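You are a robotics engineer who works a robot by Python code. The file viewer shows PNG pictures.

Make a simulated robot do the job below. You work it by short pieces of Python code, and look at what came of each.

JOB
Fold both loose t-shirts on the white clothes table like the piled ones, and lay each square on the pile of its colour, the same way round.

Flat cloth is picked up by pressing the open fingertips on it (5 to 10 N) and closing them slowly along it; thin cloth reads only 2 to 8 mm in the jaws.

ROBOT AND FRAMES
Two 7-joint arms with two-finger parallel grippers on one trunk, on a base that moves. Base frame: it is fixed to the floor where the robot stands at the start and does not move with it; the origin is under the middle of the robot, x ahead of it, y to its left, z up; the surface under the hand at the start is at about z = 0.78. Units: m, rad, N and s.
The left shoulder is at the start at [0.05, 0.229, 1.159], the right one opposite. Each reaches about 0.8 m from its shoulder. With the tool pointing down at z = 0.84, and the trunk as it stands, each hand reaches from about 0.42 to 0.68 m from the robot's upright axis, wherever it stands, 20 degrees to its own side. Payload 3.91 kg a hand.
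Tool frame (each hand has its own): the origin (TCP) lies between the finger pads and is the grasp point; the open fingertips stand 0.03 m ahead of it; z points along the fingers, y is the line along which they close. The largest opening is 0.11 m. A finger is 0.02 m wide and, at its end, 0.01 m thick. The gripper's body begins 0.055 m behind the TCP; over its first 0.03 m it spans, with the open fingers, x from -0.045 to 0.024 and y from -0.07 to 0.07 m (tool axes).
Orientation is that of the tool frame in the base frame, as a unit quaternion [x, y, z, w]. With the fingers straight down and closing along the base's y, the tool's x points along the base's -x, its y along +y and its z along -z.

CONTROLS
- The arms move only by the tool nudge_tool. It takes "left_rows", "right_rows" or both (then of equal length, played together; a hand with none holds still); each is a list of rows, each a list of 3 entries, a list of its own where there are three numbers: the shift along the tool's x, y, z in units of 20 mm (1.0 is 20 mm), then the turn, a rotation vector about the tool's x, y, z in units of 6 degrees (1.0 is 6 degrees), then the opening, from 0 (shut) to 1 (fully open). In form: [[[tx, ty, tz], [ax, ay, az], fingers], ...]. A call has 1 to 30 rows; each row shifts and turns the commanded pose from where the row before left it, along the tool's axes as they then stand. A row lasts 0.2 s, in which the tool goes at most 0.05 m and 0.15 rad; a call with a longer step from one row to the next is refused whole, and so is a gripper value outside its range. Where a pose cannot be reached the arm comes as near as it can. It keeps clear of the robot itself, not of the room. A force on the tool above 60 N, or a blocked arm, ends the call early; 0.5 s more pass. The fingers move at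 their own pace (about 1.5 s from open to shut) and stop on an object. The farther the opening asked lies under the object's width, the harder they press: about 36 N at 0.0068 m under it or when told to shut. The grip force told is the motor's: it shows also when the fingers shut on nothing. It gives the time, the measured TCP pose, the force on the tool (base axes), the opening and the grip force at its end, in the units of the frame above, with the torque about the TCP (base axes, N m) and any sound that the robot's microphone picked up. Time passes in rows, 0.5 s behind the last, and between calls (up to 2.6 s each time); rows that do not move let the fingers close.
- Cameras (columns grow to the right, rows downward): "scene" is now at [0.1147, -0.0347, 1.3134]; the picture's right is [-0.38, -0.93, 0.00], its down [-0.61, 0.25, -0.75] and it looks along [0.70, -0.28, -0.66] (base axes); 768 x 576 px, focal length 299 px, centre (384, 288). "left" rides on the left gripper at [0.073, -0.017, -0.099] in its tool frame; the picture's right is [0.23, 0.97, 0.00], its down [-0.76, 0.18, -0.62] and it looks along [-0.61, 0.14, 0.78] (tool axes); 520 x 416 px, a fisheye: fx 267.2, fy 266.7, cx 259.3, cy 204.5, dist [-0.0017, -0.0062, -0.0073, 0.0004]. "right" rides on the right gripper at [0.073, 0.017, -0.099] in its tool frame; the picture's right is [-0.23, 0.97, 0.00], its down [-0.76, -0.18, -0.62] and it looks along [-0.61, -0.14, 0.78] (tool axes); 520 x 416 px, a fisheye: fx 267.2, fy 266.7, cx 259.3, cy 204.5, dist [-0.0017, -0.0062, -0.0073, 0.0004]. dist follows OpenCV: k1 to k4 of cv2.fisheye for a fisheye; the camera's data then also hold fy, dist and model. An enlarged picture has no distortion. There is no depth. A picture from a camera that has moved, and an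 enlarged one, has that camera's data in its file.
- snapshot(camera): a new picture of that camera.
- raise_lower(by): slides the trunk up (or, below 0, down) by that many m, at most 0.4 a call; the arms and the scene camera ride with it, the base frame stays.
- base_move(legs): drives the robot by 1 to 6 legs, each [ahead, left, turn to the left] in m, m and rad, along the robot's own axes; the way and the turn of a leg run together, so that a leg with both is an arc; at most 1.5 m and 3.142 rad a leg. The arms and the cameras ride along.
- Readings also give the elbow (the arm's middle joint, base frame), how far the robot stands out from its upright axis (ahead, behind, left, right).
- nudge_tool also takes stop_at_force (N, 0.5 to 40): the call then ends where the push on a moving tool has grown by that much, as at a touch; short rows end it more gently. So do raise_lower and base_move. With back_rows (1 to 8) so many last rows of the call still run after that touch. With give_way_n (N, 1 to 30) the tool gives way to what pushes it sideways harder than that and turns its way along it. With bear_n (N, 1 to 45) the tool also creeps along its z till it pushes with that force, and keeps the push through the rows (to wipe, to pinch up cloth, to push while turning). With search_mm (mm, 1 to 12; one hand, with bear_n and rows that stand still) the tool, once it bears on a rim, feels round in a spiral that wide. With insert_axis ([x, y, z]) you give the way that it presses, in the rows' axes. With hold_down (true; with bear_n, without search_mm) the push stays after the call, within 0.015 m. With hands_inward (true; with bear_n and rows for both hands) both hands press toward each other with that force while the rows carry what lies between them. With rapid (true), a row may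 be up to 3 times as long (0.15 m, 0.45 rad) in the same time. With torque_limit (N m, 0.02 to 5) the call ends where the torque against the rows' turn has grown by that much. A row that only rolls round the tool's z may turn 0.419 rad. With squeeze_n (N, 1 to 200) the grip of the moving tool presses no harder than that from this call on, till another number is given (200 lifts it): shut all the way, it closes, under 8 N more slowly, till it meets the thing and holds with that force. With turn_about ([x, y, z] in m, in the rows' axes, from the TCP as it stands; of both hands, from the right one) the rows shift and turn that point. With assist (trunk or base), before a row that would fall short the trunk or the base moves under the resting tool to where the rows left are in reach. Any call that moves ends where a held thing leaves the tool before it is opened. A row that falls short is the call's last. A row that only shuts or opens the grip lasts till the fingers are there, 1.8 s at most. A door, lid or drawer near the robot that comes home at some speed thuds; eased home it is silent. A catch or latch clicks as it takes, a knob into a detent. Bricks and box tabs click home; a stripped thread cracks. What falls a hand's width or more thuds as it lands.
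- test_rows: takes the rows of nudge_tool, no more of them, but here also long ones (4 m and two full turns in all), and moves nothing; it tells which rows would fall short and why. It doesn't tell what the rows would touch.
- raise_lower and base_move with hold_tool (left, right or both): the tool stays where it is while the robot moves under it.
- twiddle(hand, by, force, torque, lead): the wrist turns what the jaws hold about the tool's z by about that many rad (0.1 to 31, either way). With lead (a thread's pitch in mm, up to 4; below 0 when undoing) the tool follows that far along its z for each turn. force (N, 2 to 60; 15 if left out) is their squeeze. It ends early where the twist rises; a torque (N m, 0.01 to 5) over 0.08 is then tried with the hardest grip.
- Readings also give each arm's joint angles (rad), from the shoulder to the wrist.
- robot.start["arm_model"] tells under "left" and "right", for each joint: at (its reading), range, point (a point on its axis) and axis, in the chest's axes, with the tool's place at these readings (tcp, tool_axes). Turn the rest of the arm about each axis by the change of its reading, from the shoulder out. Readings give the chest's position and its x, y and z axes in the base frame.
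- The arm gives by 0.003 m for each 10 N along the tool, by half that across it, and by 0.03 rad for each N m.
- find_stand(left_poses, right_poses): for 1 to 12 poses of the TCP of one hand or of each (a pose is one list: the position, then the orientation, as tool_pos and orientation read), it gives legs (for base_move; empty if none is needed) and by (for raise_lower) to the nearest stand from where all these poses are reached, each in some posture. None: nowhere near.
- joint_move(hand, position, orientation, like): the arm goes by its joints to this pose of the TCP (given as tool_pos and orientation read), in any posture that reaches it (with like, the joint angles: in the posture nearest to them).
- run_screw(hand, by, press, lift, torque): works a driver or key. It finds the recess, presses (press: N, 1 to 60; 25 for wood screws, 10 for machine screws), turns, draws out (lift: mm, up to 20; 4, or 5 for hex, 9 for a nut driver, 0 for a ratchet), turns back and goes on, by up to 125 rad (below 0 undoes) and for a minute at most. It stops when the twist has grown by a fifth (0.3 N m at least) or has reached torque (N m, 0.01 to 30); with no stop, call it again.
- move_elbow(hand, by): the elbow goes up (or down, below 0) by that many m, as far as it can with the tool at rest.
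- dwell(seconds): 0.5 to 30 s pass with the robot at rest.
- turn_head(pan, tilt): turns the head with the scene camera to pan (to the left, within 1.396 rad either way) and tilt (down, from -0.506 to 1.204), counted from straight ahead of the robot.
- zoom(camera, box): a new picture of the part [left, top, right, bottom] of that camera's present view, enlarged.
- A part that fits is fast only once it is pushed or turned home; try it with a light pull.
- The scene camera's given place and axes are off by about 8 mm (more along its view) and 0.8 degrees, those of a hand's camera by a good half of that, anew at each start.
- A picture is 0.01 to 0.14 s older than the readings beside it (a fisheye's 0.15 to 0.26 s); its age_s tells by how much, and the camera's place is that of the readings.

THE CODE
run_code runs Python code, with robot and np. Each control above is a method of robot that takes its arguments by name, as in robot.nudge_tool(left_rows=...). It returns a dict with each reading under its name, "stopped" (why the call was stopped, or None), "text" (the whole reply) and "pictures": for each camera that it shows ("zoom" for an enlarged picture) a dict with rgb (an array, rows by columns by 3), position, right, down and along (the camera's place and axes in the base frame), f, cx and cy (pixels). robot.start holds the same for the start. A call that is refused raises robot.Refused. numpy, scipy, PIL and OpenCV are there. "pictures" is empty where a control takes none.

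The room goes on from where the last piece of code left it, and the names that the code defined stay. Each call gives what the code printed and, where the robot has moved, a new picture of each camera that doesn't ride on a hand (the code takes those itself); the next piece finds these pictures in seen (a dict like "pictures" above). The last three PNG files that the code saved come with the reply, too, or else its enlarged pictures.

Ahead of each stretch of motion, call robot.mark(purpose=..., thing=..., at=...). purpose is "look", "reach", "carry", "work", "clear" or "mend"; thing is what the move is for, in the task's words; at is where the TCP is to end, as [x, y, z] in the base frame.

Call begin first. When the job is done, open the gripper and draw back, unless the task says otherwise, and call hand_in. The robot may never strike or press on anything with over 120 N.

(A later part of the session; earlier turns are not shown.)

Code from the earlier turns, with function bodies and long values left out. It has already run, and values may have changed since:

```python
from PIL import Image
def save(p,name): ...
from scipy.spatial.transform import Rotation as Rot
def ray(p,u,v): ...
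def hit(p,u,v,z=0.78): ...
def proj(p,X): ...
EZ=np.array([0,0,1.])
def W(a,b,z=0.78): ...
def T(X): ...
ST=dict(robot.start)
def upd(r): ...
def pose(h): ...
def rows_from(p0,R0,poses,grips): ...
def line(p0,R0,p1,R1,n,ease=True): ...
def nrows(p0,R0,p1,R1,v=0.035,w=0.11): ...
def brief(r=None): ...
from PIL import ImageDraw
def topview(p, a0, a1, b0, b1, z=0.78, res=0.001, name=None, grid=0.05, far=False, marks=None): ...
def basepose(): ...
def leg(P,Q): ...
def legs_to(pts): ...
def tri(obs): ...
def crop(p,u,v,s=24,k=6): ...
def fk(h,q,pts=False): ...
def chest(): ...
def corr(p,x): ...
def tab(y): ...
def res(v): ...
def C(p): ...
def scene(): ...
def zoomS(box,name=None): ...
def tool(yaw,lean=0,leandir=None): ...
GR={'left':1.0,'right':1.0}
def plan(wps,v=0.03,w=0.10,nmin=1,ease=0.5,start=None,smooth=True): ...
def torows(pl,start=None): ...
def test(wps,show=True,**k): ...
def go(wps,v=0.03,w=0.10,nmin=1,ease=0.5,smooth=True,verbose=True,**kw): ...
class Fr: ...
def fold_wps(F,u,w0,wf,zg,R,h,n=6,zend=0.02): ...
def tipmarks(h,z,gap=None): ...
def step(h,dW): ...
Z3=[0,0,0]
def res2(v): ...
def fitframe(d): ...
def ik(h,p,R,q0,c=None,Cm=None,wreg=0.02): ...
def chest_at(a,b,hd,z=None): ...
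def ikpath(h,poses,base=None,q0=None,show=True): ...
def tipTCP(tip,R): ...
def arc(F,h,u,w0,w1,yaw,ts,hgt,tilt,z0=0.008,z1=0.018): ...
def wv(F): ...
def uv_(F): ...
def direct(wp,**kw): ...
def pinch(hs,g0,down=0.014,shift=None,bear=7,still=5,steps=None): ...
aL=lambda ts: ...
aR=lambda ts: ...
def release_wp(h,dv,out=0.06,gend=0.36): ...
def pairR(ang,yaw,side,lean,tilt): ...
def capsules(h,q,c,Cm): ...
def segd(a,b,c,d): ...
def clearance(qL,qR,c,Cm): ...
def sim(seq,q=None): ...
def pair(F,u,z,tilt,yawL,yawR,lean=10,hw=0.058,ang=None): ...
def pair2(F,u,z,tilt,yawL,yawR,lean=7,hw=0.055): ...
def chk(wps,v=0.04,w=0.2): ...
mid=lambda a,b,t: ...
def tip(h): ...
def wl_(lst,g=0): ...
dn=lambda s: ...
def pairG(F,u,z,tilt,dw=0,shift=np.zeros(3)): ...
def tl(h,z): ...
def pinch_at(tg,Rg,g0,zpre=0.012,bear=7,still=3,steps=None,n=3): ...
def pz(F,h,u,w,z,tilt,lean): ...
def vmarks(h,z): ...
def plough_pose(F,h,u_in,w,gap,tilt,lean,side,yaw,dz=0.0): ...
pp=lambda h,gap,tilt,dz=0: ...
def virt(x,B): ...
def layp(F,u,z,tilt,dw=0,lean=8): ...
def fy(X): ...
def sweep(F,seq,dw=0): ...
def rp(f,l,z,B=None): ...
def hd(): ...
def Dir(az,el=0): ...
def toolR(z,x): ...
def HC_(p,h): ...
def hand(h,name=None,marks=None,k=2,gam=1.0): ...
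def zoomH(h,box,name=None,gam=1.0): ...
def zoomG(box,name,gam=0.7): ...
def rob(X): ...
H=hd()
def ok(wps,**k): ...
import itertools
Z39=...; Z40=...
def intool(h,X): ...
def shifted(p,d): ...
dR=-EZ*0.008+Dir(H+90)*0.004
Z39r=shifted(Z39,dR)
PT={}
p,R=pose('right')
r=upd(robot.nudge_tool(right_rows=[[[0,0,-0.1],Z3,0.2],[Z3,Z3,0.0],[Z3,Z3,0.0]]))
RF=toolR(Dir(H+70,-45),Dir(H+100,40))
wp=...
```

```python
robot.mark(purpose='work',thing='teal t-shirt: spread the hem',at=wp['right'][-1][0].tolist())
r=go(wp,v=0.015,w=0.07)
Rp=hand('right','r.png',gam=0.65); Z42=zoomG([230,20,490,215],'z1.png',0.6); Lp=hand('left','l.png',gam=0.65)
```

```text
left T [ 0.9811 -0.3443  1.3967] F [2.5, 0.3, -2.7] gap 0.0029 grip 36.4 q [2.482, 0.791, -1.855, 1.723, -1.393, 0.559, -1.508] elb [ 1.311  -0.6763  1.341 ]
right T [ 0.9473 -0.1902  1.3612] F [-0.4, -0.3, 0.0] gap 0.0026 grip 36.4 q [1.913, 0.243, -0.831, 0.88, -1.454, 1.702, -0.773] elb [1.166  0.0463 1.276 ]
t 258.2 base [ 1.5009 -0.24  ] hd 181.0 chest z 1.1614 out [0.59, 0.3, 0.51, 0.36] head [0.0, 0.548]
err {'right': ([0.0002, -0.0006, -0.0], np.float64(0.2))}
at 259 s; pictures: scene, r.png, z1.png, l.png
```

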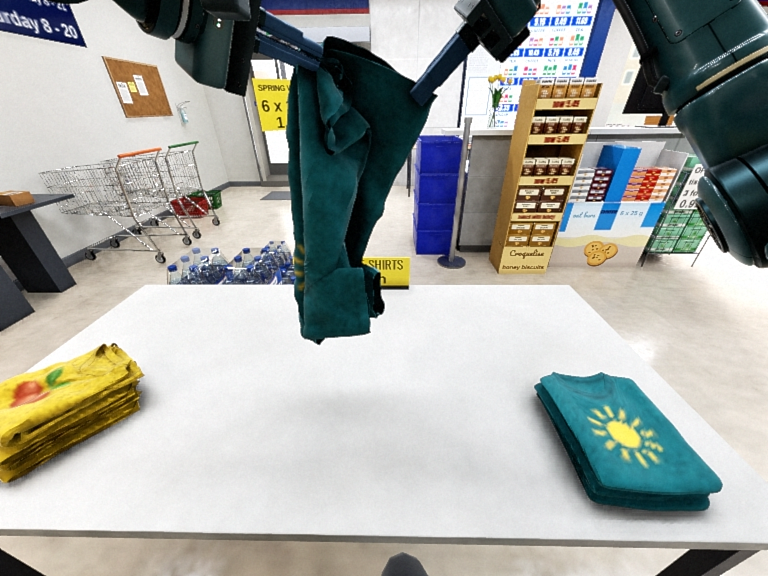

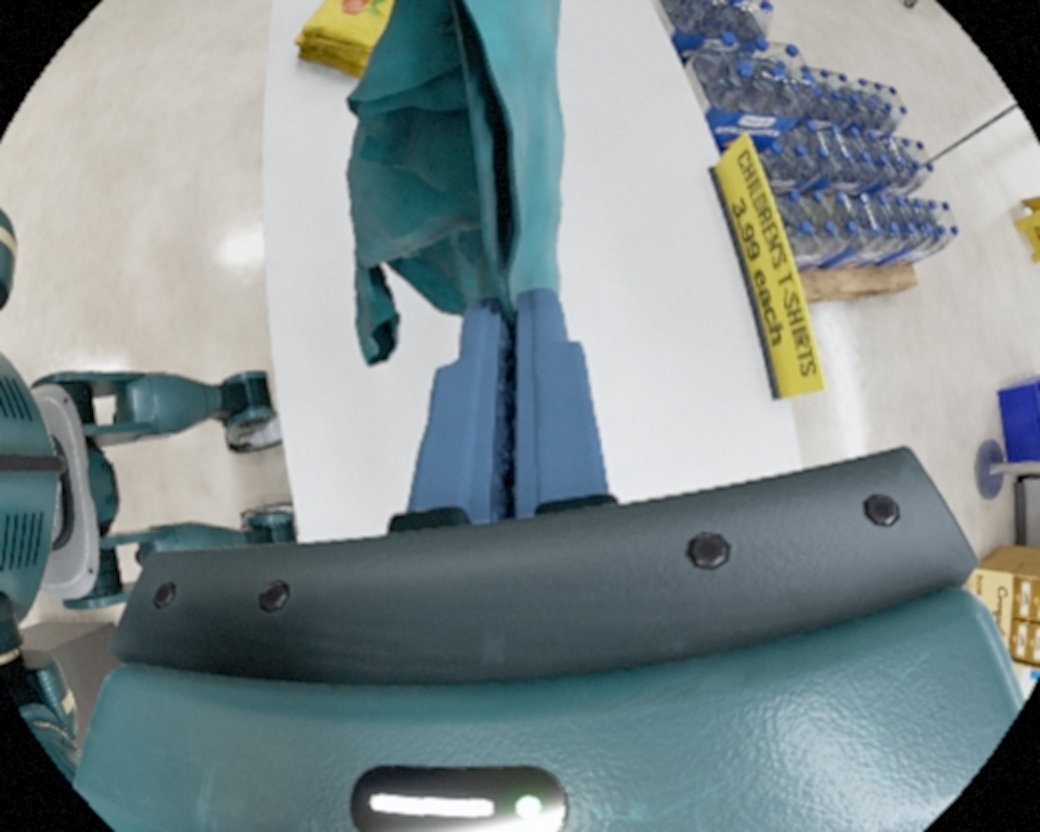

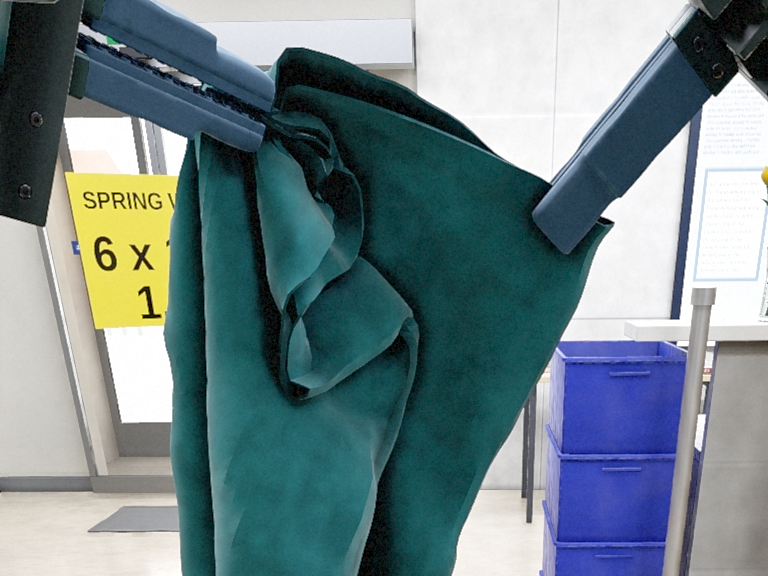

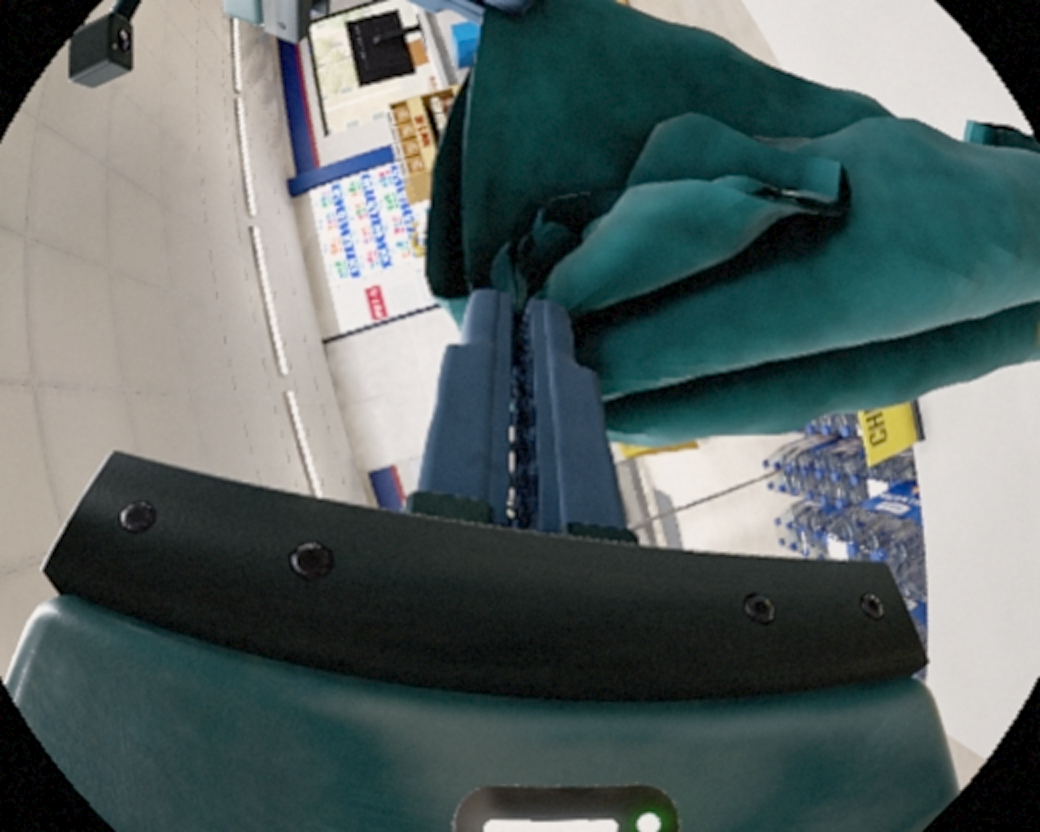

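```python
pl,Rl=pose('left'); zl=Rl.apply([0,0,1])
Rl2=toolR(Dir(H-42,-25),Rl.apply([1,0,0]))
t1=rp(0.535,0.045,1.285); t2=rp(0.53,0.05,1.26)
wp={'left':[(tipTCP(t1,Rl2),Rl2,0),(tipTCP(t2,Rl2),Rl2,0)],'right':[(tipTCP(rp(0.545,-0.04,1.36),RF),RF,0),(tipTCP(rp(0.54,-0.04,1.37),RF),RF,0)]}
z2_=Rl2.apply([0,0,1])
wp2={'left':[(tipTCP(t2-z2_*0.01,Rl2),Rl2,0.3),(tipTCP(t2-z2_*0.05,Rl2),Rl2,0.4),(tipTCP(rp(0.45,0.16,1.24),Rl2),Rl2,0.4)]}
chk(wp); o,t=ok({'left':wp['left']+wp2['left'],'right':wp['right']+wp['right'][-1:]*3},v=0.03,w=0.12); print(t)
if o:
    r=go(wp,v=0.02,verbose=False)
    robot.mark(purpose='clear',thing='teal t-shirt: hem pleat',at=wp2['left'][-1][0].tolist())
    p=wp2['left']
    r=direct({'left':[(tipTCP(t2-z2_*0.002,Rl2),Rl2,0.15),(tipTCP(t2-z2_*0.006,Rl2),Rl2,0.3),(tipTCP(t2-z2_*0.02,Rl2),Rl2,0.4),p[1]]+[x+(0.4,) for x in line(p[1][0],Rl2,p[2][0],Rl2,4)]})
    Z43=zoomG([220,50,540,400],'z1.png',0.6); Lp=hand('left','l.png',gam=0.65); Rp=hand('right','r.png',gam=0.65)
```

```text
clearance [0.09 0.08 0.1  0.12] ikerr 0.0 {'left': [2.41, 0.78, -1.97, 1.91, -1.48, 0.55, -1.39], 'right': [1.98, 0.23, -0.82, 0.86, -1.44, 1.75, -0.74]}
every row is in reach
left T [ 1.0749 -0.4258  1.2515] F [1.7, 0.1, -1.6] gap 0.0442 grip 0.1 q [2.506, 1.267, -1.941, 2.201, -1.344, 0.752, -1.644] elb [ 1.3878 -0.759   1.2459]
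right T [ 0.9668 -0.1882  1.3899] F [-0.2, 0.3, -0.8] gap 0.0026 grip 35.8 q [1.977, 0.236, -0.822, 0.862, -1.436, 1.742, -0.74] elb [1.1729 0.0445 1.295 ]
t 263.3 base [ 1.5008 -0.2399] hd 181.0 chest z 1.1616 out [0.57, 0.3, 0.59, 0.36] head [0.0, 0.548]
at 265 s; pictures: scene, z1.png, l.png, r.png
```

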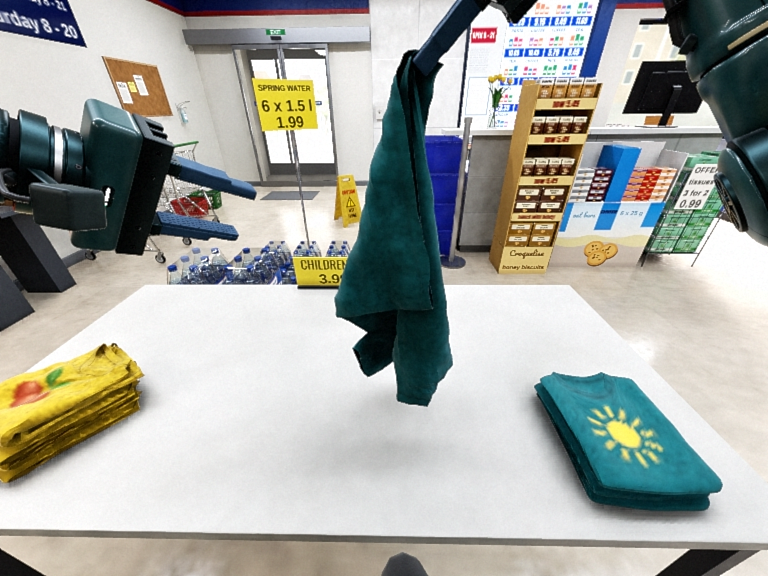

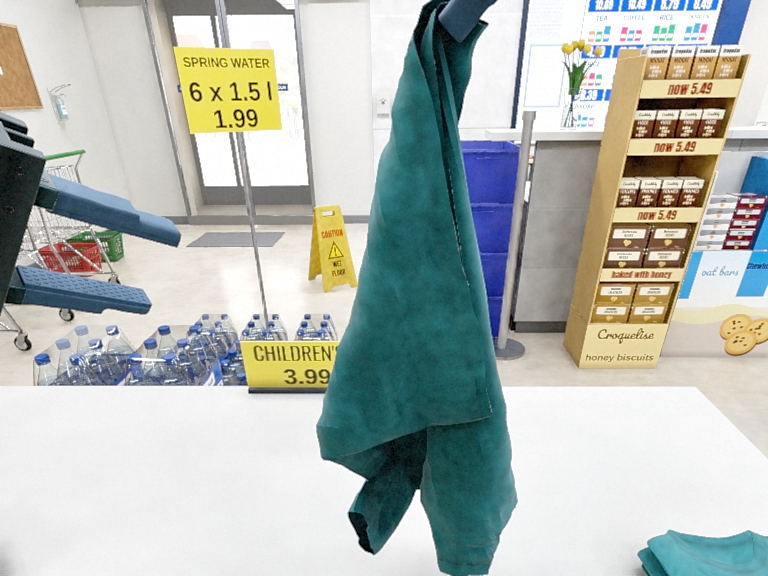

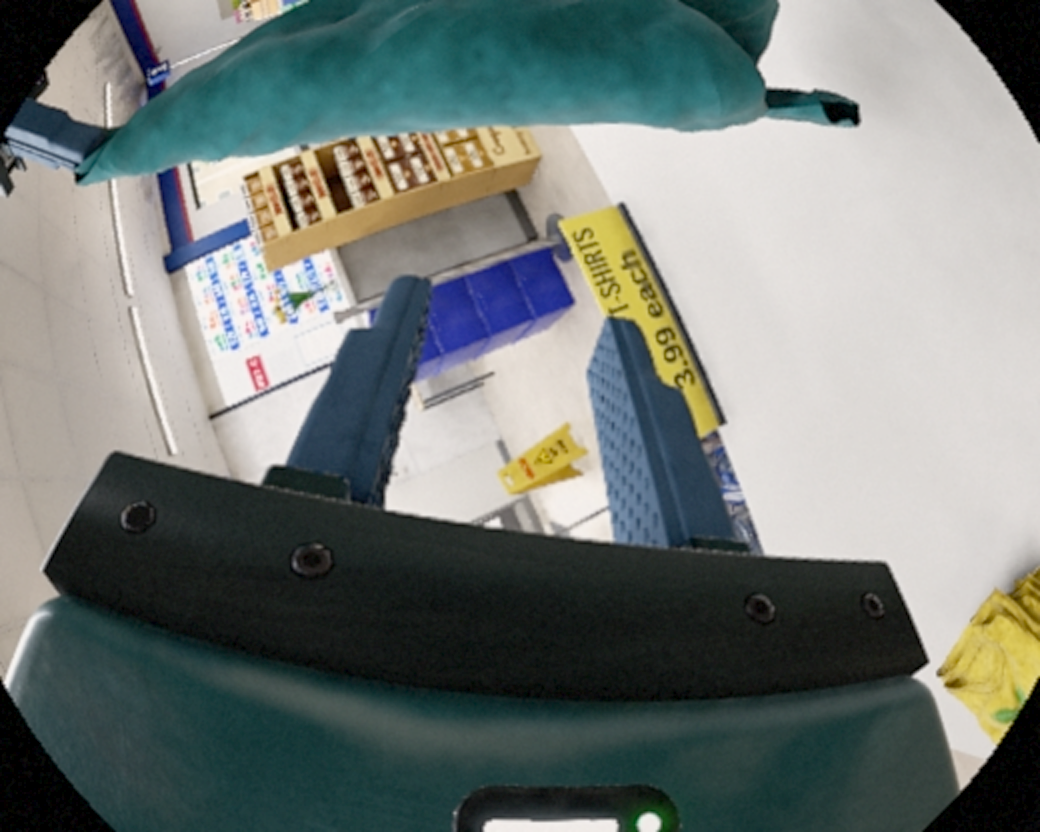

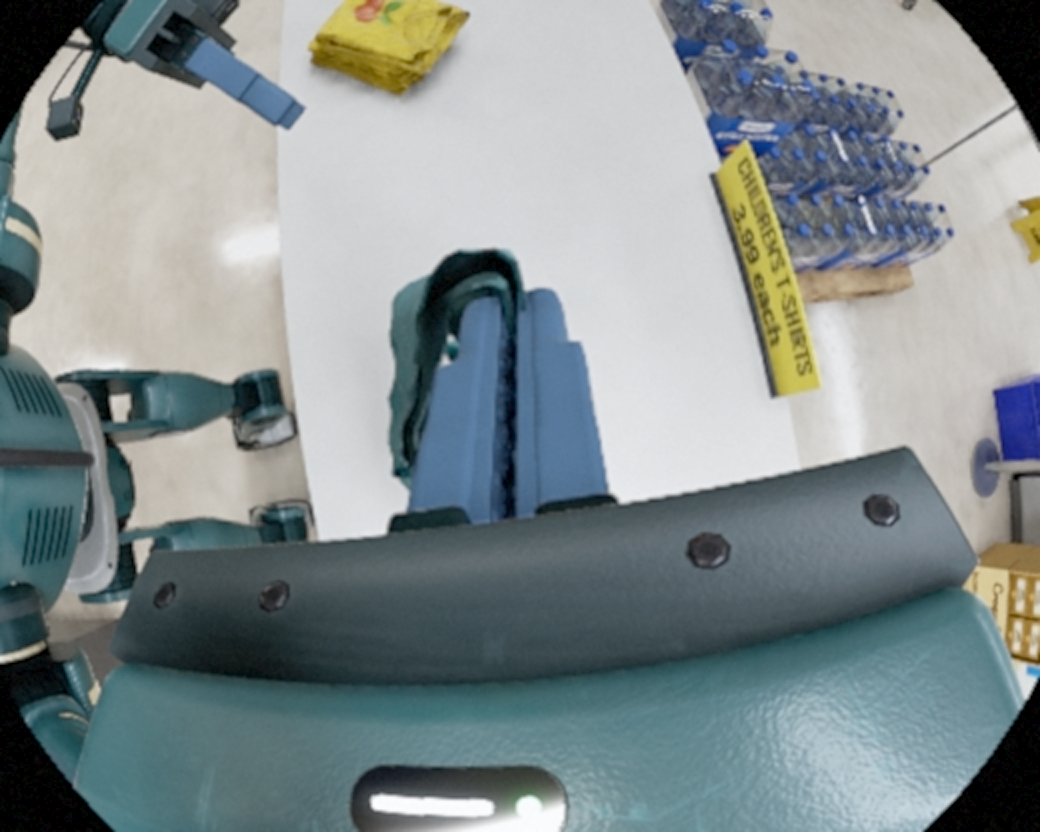

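```python
X,e=tri([(Z43,492,417),(Rp,200,238)]); print(rob(X),e)
Z44=zoomH('right',[160,110,320,260],'z2.png',0.6); Z45=zoomG([320,250,480,370],'z1.png',0.55)
def twistR(phi,lean,leanaz):
    # fingers-down attitude with the present closing direction, turned clockwise by phi, then leant
    R0=tool(H+70+180-phi); return Rot.from_rotvec(np.cross(-EZ,Dir(H+leanaz))*np.radians(lean))*R0
print(np.degrees((twistR(0,45,70).inv()*RF).magnitude()))
for f_,z_,lean,laz in itertools.product((0.50,0.46),(1.35,1.32),(25,35),(20,50)):
    w=[]
    for s in(0.33,0.66,1):
        R=twistR(150*s,45+(lean-45)*s,70+(laz-70)*s); w.append((tipTCP(rp(0.54+(f_-0.54)*s,-0.04-0.04*s,1.37+(z_-1.37)*s),R),R,0))
    o,t=ok({'right':w},v=0.04,w=0.14); print(f_,z_,lean,laz,o,'' if o else t[28:120])
```

```text
[ 0.4691 -0.0801  1.096 ] [array([-7. , -0.6]), array([0. , 3.8])]
22.52353940659897
0.5 1.35 25 20 True 
0.5 1.35 25 50 True 
0.5 1.35 35 20 True 
0.5 1.35 35 50 True 
0.5 1.32 25 20 True 
0.5 1.32 25 50 True 
0.5 1.32 35 20 True 
0.5 1.32 35 50 True 
0.46 1.35 25 20 True 
0.46 1.35 25 50 True 
0.46 1.35 35 20 True 
0.46 1.35 35 50 True 
0.46 1.32 25 20 True 
0.46 1.32 25 50 True 
0.46 1.32 35 20 True 
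0.46 1.32 35 50 True
at 267 s; pictures: scene, z2.png, z1.png
```

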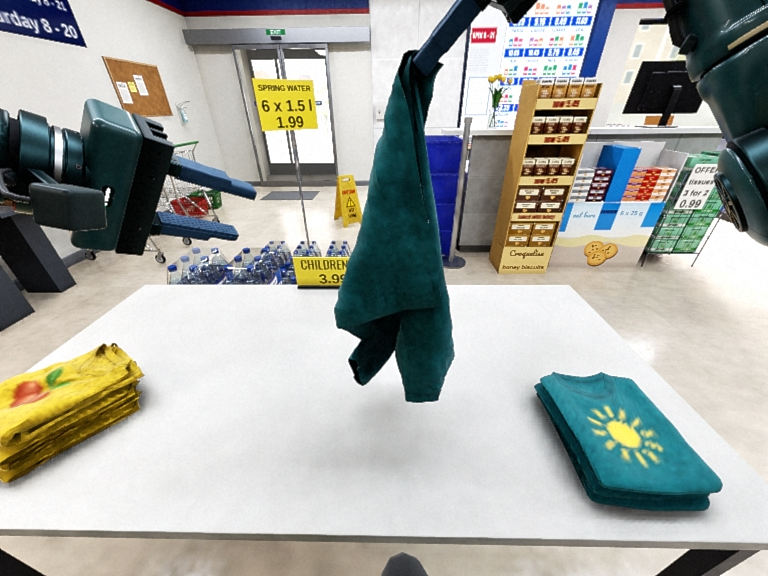

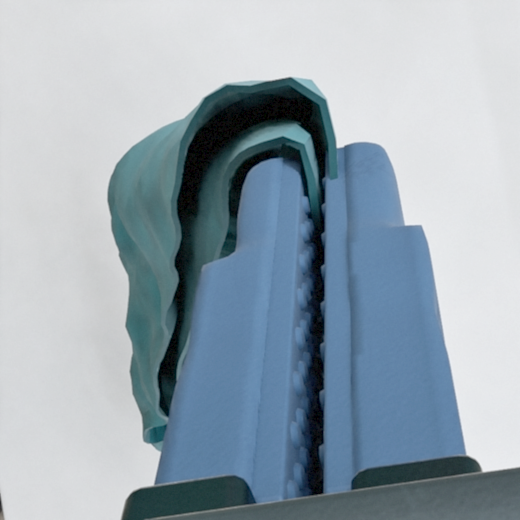

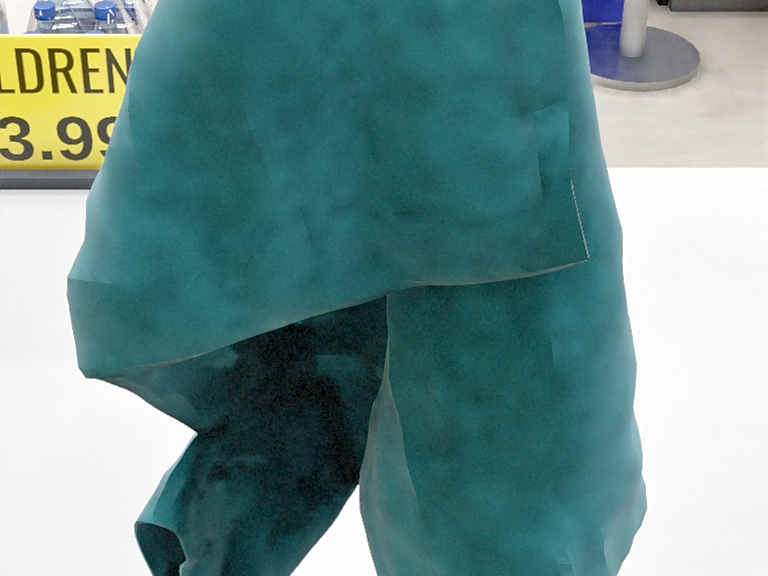

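```python
def delean(R):
    z=R.apply([0,0,1]); ax=np.cross(z,-EZ); return Rot.from_rotvec(ax/np.linalg.norm(ax)*np.arccos(-z[2]))*R
RF0=delean(RF)
def twistR(phi,lean,leanaz): return Rot.from_rotvec(np.cross(-EZ,Dir(H+leanaz))*np.radians(lean))*Rot.from_euler('z',-np.radians(phi))*RF0
wr=[]
for s in(0.33,0.66,1):
    R=twistR(140*s,45-20*s,70-30*s); wr.append((tipTCP(rp(0.54-0.03*s,-0.04-0.02*s,1.37-0.015*s),R),R,0))
z3=Dir(H-55,-10); R3=toolR(z3,EZ); C3=rp(0.52,0.01,1.055)
pre=tipTCP(C3-z3*0.11,R3); pl,Rl=pose('left')
wl=[x+(0.4,) for x in line(pl,Rl,pre,R3,3,False)]
wp={'left':wl,'right':wr}; chk(wp)
o,t=ok({'left':wl+[(tipTCP(C3+z3*0.03,R3),R3,0.4)],'right':wr+wr[-1:]},v=0.04,w=0.14); print(t)
if o:
    robot.mark(purpose='reach',thing='teal t-shirt: second hem corner',at=tipTCP(C3+z3*0.03,R3).tolist())
    r=go(wp,v=0.02,w=0.085,ease=0.9)
    r=upd(robot.dwell(seconds=1.5))
    Z46=zoomG([260,150,540,420],'z1.png',0.6); Lp=hand('left','l.png',gam=0.65); Rp=hand('right','r.png',gam=0.65)
```

```text
clearance [0.24 0.24 0.25 0.25 0.26 0.27 0.27 0.28 0.29 0.3  0.3  0.31] ikerr 0.0 {'left': [2.05, 1.2, -2.3, 2.28, -1.19, -0.16, -0.42], 'right': [2.13, 0.19, -1.04, 0.91, -1.53, 1.96, 1.71]}
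every row is in reach
left T [ 1.0624 -0.3708  1.0794] F [2.5, 0.8, -2.0] gap 0.0442 grip 0.0 q [1.346, 1.281, -1.508, 2.281, -2.208, 0.113, 0.496] elb [ 1.3541 -0.7608  1.137 ]
right T [ 0.9992 -0.1808  1.3827] F [-0.1, 0.2, -0.8] gap 0.0026 grip 36.1 q [2.224, 0.22, -1.25, 0.901, -1.346, 1.866, 1.682] elb [1.2082 0.0364 1.3512]
t 273.6 base [ 1.5009 -0.24  ] hd 181.0 chest z 1.1601 out [0.53, 0.3, 0.58, 0.35] head [0.0, 0.548]
err {'left': ([0.0003, -0.0003, 0.0001], np.float64(0.5)), 'right': ([-0.0003, -0.0003, 0.0005], np.float64(0.3))}
at 276 s; pictures: scene, z1.png, l.png, r.png
```

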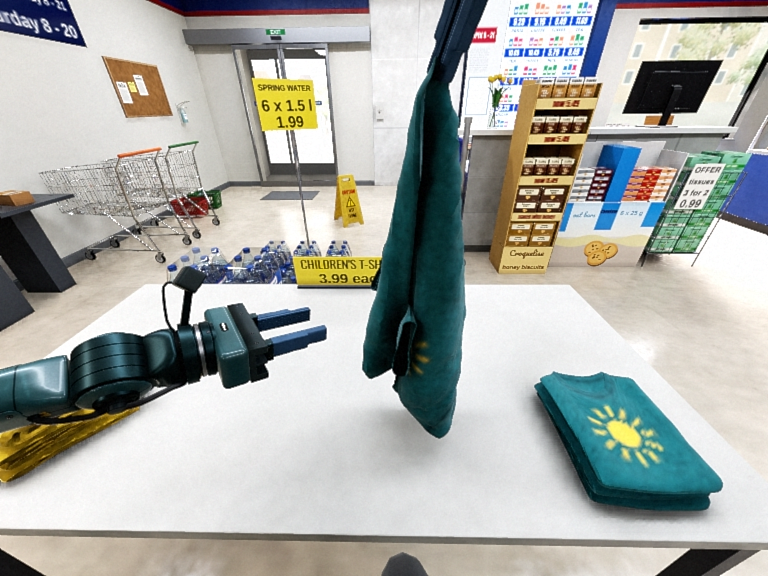

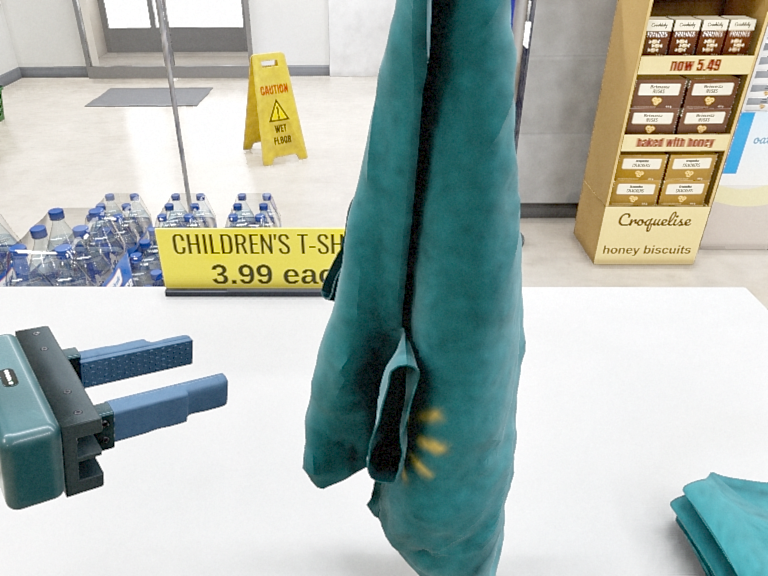

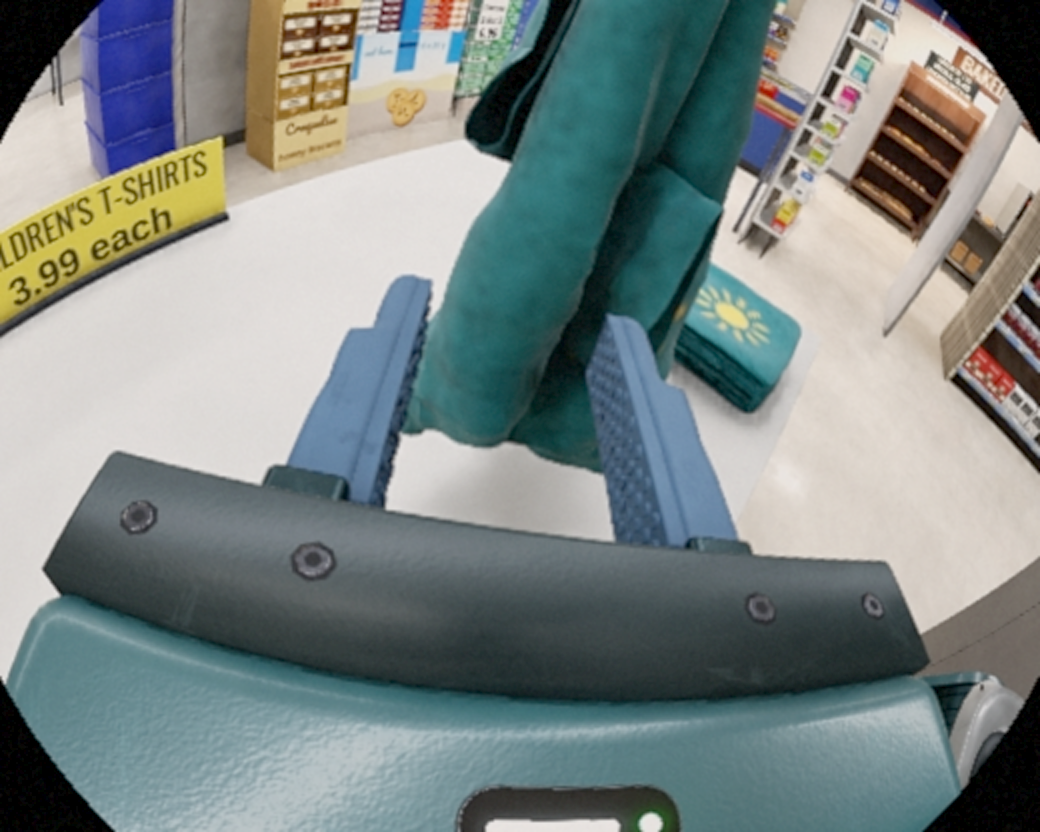

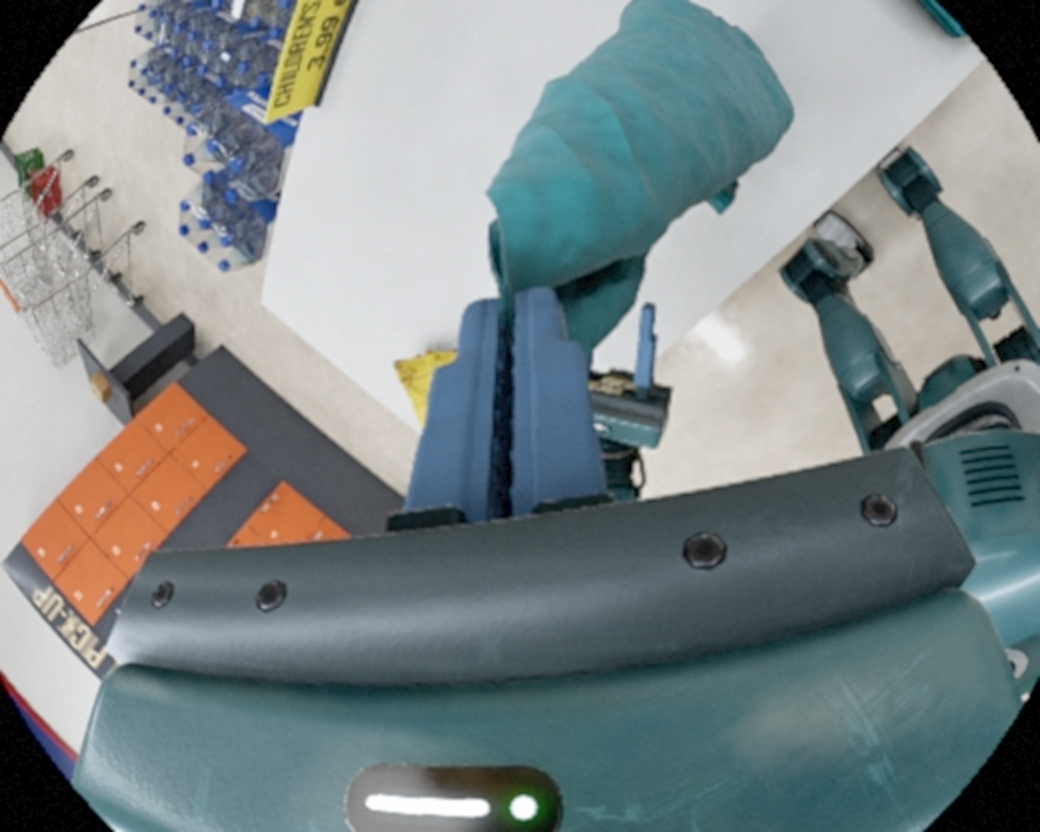

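```python
Z46=zoomG([320,220,440,310],'z1.png',0.5); Z47=zoomH('left',[200,0,340,112],'z2.png',0.5); Lp=hand('left','l.png',gam=0.6)
print(ST['time_s'],rob(tip('left')),rob(tip('right')))
```

```text
275.3 [0.4578 0.0991 1.0742] [ 0.5104 -0.0596  1.3555]
at 276 s; pictures: z1.png, z2.png, l.png
```

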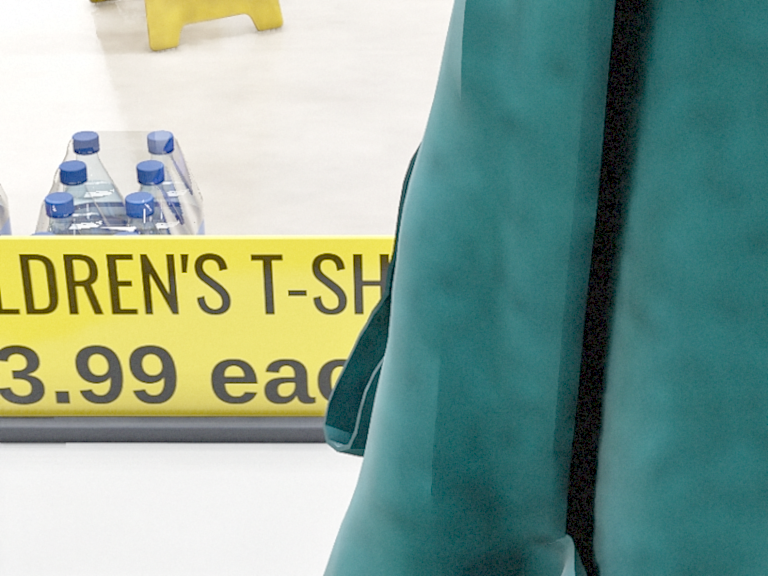

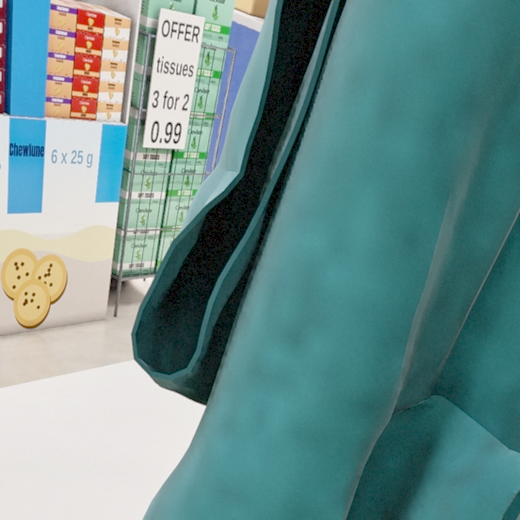

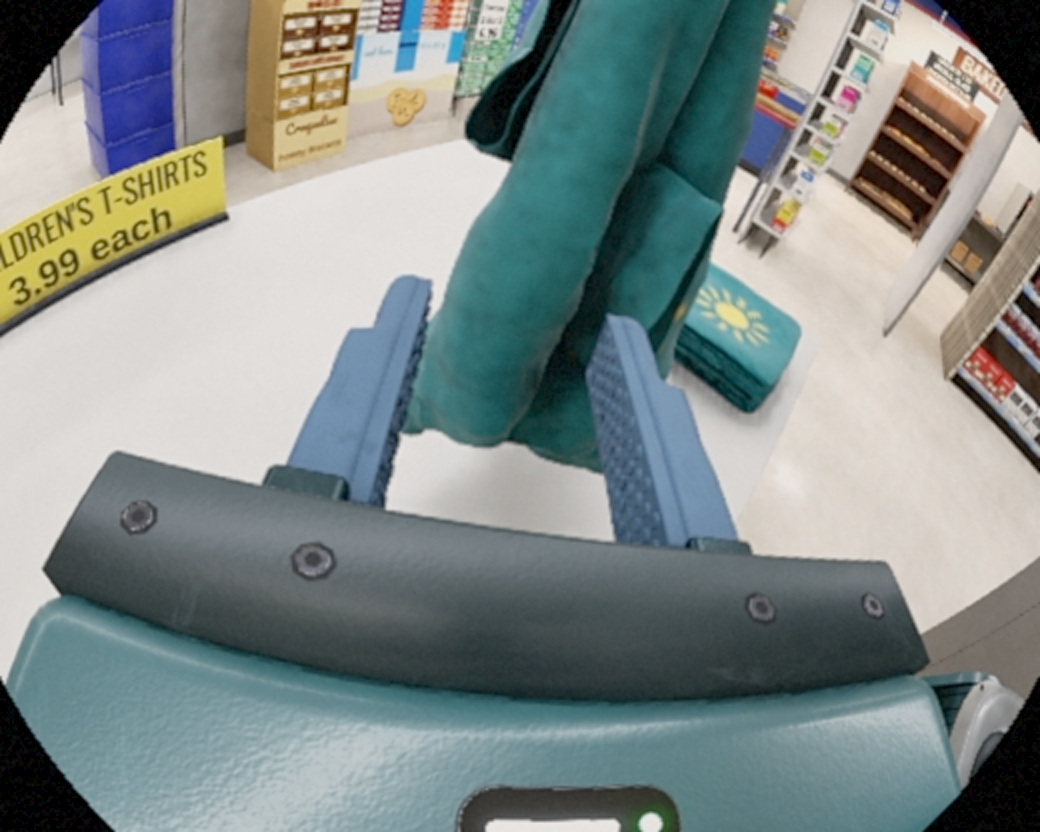

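```python
Z48=zoomS([255,290,345,358]); p,R=pose('left'); g=ST['left_finger_gap']/2
uv=proj(Z48,[p+R.apply([x,y,0.03]) for x in(0.01,-0.01) for y in(-g-0.01,-g,g,g+0.01)])
I=Image.fromarray(Z48['rgb']); d=ImageDraw.Draw(I)
for x,y in uv: d.ellipse([x-3,y-3,x+3,y+3],outline=(255,0,0),width=2)
I.save('z1.png'); print(uv,Z48['f'])
for n,o in dict(b=[(Z46,342,449),(Z47,168,380)],l=[(Z46,325,430),(Z47,135,355)],r=[(Z46,378,358),(Z47,220,272)],lu=[(Z46,390,290),(Z47,240,172)]).items():
    X,e=tri(o); print(n,rob(X),intool('left',X),e)
```

```text
[[456.0087 120.6149]
 [479.1701 146.7104]
 [590.9348 272.6335]
 [618.5805 303.7814]
 [453.5548 216.7993]
 [476.2391 243.8858]
 [585.5142 374.3678]
 [612.4964 406.5863]] 2531.6
b [0.535  0.0199 1.0793] [ 0.024  -0.0172  0.1067] [array([ 0.1, -8.6]), array([1.8, 8.6])]
l [0.5432 0.0246 1.0817] [ 0.0266 -0.0266  0.1072] [array([ -0.3, -13.9]), array([ 3.4, 14.6])]
r [0.5321 0.0102 1.107 ] [ 0.0523 -0.0091  0.1081] [array([-0.4, -6.4]), array([1.2, 7. ])]
lu [0.5336 0.0071 1.1265] [ 0.0721 -0.0086  0.108 ] [array([ -1.5, -11.3]), array([ 2.2, 14. ])]
at 276 s; pictures: z1.png
```

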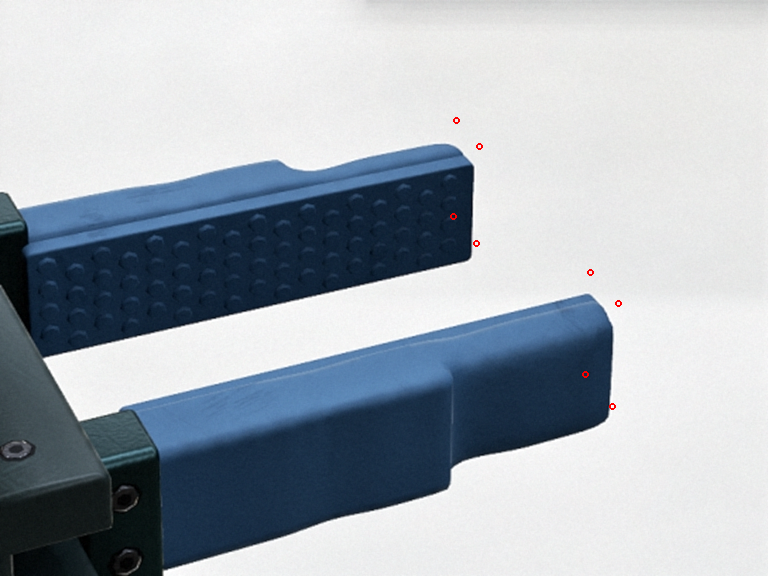

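```python
dL=EZ*0.003+Dir(H-90)*0.0007
Z46l=shifted(Z46,dL)
Cb,e=tri([(Z46l,342,449),(Z47,168,380)]); Cl,e2=tri([(Z46l,325,430),(Z47,135,355)]); print(rob(Cb),rob(Cl),e,e2)
C3=(Cb+Cl)/2
z3=Dir(H-63,-8); R3=toolR(z3,EZ)
aim=C3+R3.apply([0.010,-0.004,0])
w=[(tipTCP(aim-z3*0.03,R3),R3,0.33),(tipTCP(aim+z3*0.028,R3),R3,0.33)]
chk({'left':w}); o,t=ok({'left':w},v=0.02,w=0.1); print(t)
if o:
    r=go({'left':w[:1]},v=0.018)
    Z49=zoomG([320,220,440,310],'z1.png',0.5); Z50=zoomH('left',[170,40,350,184],'z2.png',0.5); Lp=hand('left','l.png',gam=0.6)
```

```text
[0.536  0.0193 1.0801] [0.5444 0.024  1.0826] [array([ 0. , -3.7]), array([0.7, 3.6])] [array([-0.2, -9. ]), array([2.2, 9.4])]
clearance [0.29 0.26 0.23 0.22] ikerr 0.0 {'left': [1.22, 0.77, -1.25, 1.79, -1.36, 0.29, -0.44], 'right': [2.22, 0.22, -1.25, 0.9, -1.35, 1.87, 1.68]}
every row is in reach
left T [ 0.9856 -0.3233  1.1   ] F [2.0, 1.0, -2.0] gap 0.0352 grip 0.0 q [1.976, 0.883, -2.197, 1.913, -2.096, -0.284, 0.63] elb [ 1.2609 -0.6996  1.2319]
right T [ 0.9992 -0.1808  1.3828] F [-0.1, 0.3, -0.6] gap 0.0026 grip 36.0 q [2.224, 0.22, -1.25, 0.901, -1.346, 1.866, 1.682] elb [1.2082 0.0364 1.3512]
t 277.3 base [ 1.5009 -0.24  ] hd 181.0 chest z 1.1602 out [0.56, 0.3, 0.53, 0.35] head [0.0, 0.548]
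err {'left': ([0.0008, 0.0007, 0.0004], np.float64(0.2))}
at 277 s; pictures: scene, z1.png, z2.png, l.png
```

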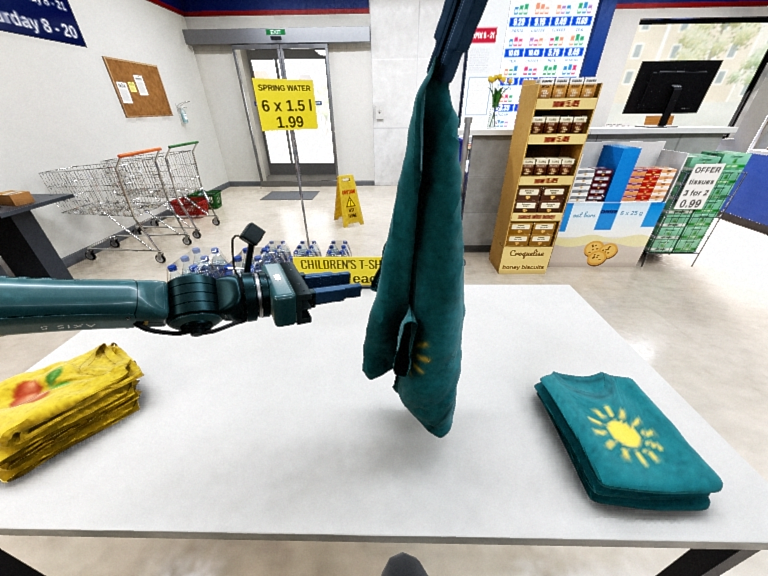

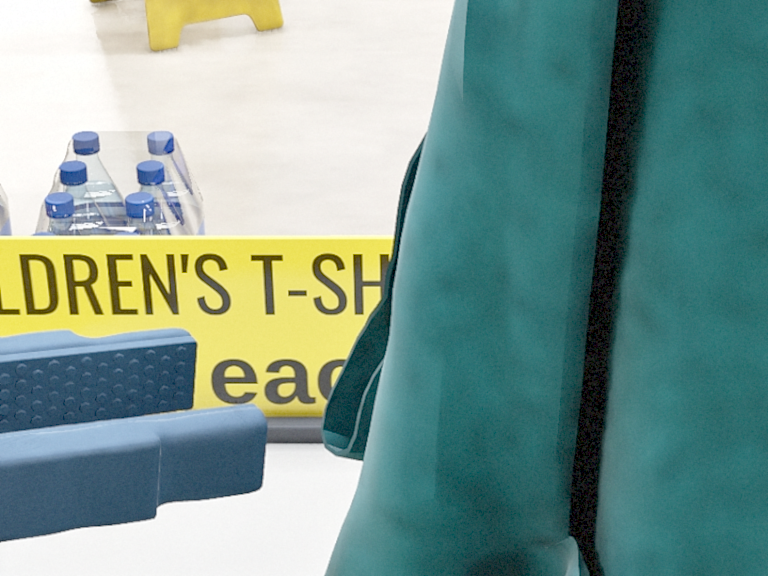

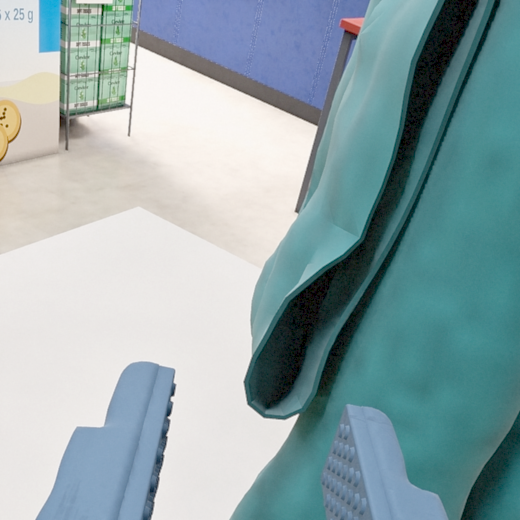

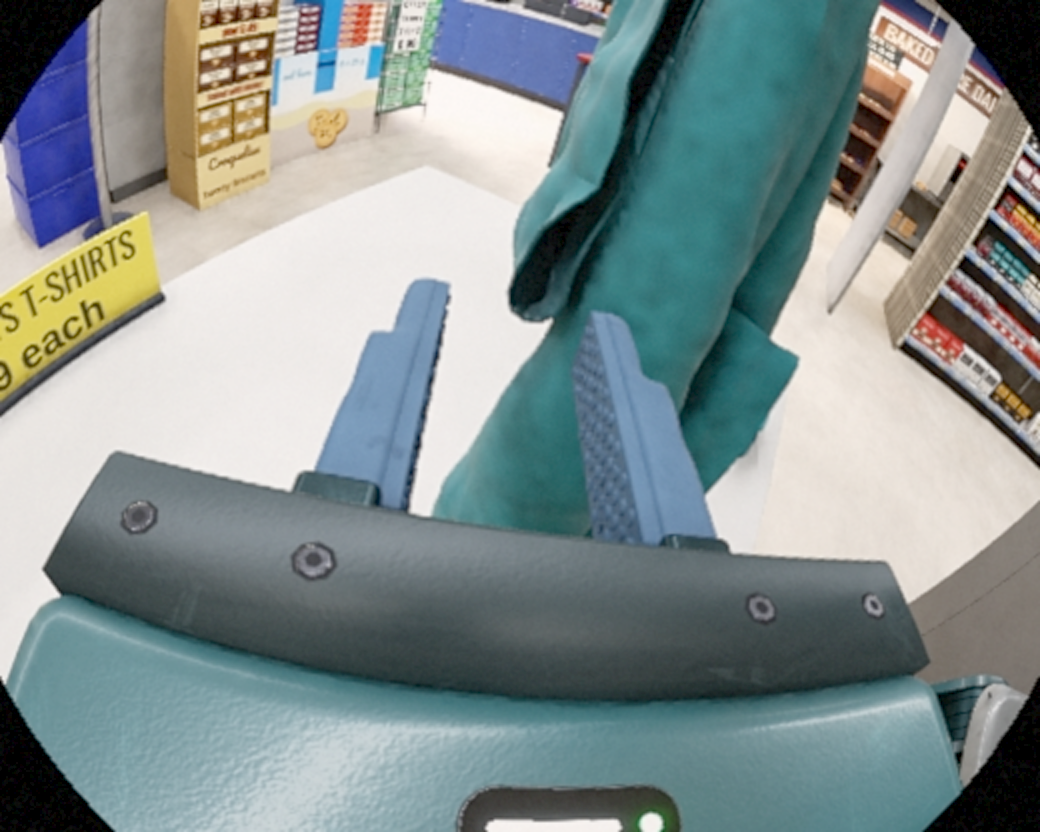

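```python
Z49l=shifted(Z49,dL)
for n,o in dict(b=[(Z49l,340,453),(Z50,283,418)],l=[(Z49l,323,432),(Z50,246,385)],r=[(Z49l,366,392),(Z50,326,350)],lu=[(Z49l,388,292),(Z50,360,240)]).items():
    X,e=tri(o); PT[n]=X; print(n,rob(X),intool('left',X),e)
c=(intool('left',PT['b'])+intool('left',PT['l']))/2
p,R=pose('left'); d=np.array([c[0]+0.011,c[1]-0.003,c[2]+0.025]); print(d)
r=go({'left':[(p+R.apply([d[0],d[1],d[2]*0.4]),R,0.33),(p+R.apply(d),R,0.33)]},v=0.014)
Z51=zoomG([320,220,440,310],'z1.png',0.5); Lp=hand('left','l.png',gam=0.6)
```

```text
b [0.5315 0.0195 1.0807] [-0.0113  0.0114  0.0278] [array([ 0. , -0.1]), array([0. , 0.1])]
l [0.5422 0.023  1.0839] [-0.0078  0.0003  0.029 ] [array([  4.4, -11.2]), array([ 0.9, 11.8])]
r [0.5282 0.0123 1.101 ] [0.0095 0.0177 0.0299] [array([ 0.3, -1. ]), array([0.1, 1.1])]
lu [0.531  0.0064 1.1276] [0.0368 0.0179 0.0325] [array([ 0.2, -1.3]), array([0.1, 1.5])]
[0.0014 0.0029 0.0534]
left T [ 0.9628 -0.2754  1.0931] F [1.8, 0.6, -2.3] gap 0.0352 grip 0.1 q [1.815, 0.754, -2.019, 1.815, -1.983, -0.195, 0.504] elb [ 1.2245 -0.6704  1.2089]
right T [ 0.999  -0.1807  1.3827] F [-0.1, 0.2, -0.6] gap 0.0026 grip 35.8 q [2.224, 0.22, -1.25, 0.901, -1.346, 1.866, 1.682] elb [1.2082 0.0364 1.3512]
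t 278.5 base [ 1.5008 -0.2399] hd 181.0 chest z 1.1601 out [0.58, 0.3, 0.5, 0.35] head [0.0, 0.548]
err {'left': ([-0.0006, -0.0003, -0.0008], np.float64(0.0))}
at 280 s; pictures: scene, z1.png, l.png
```

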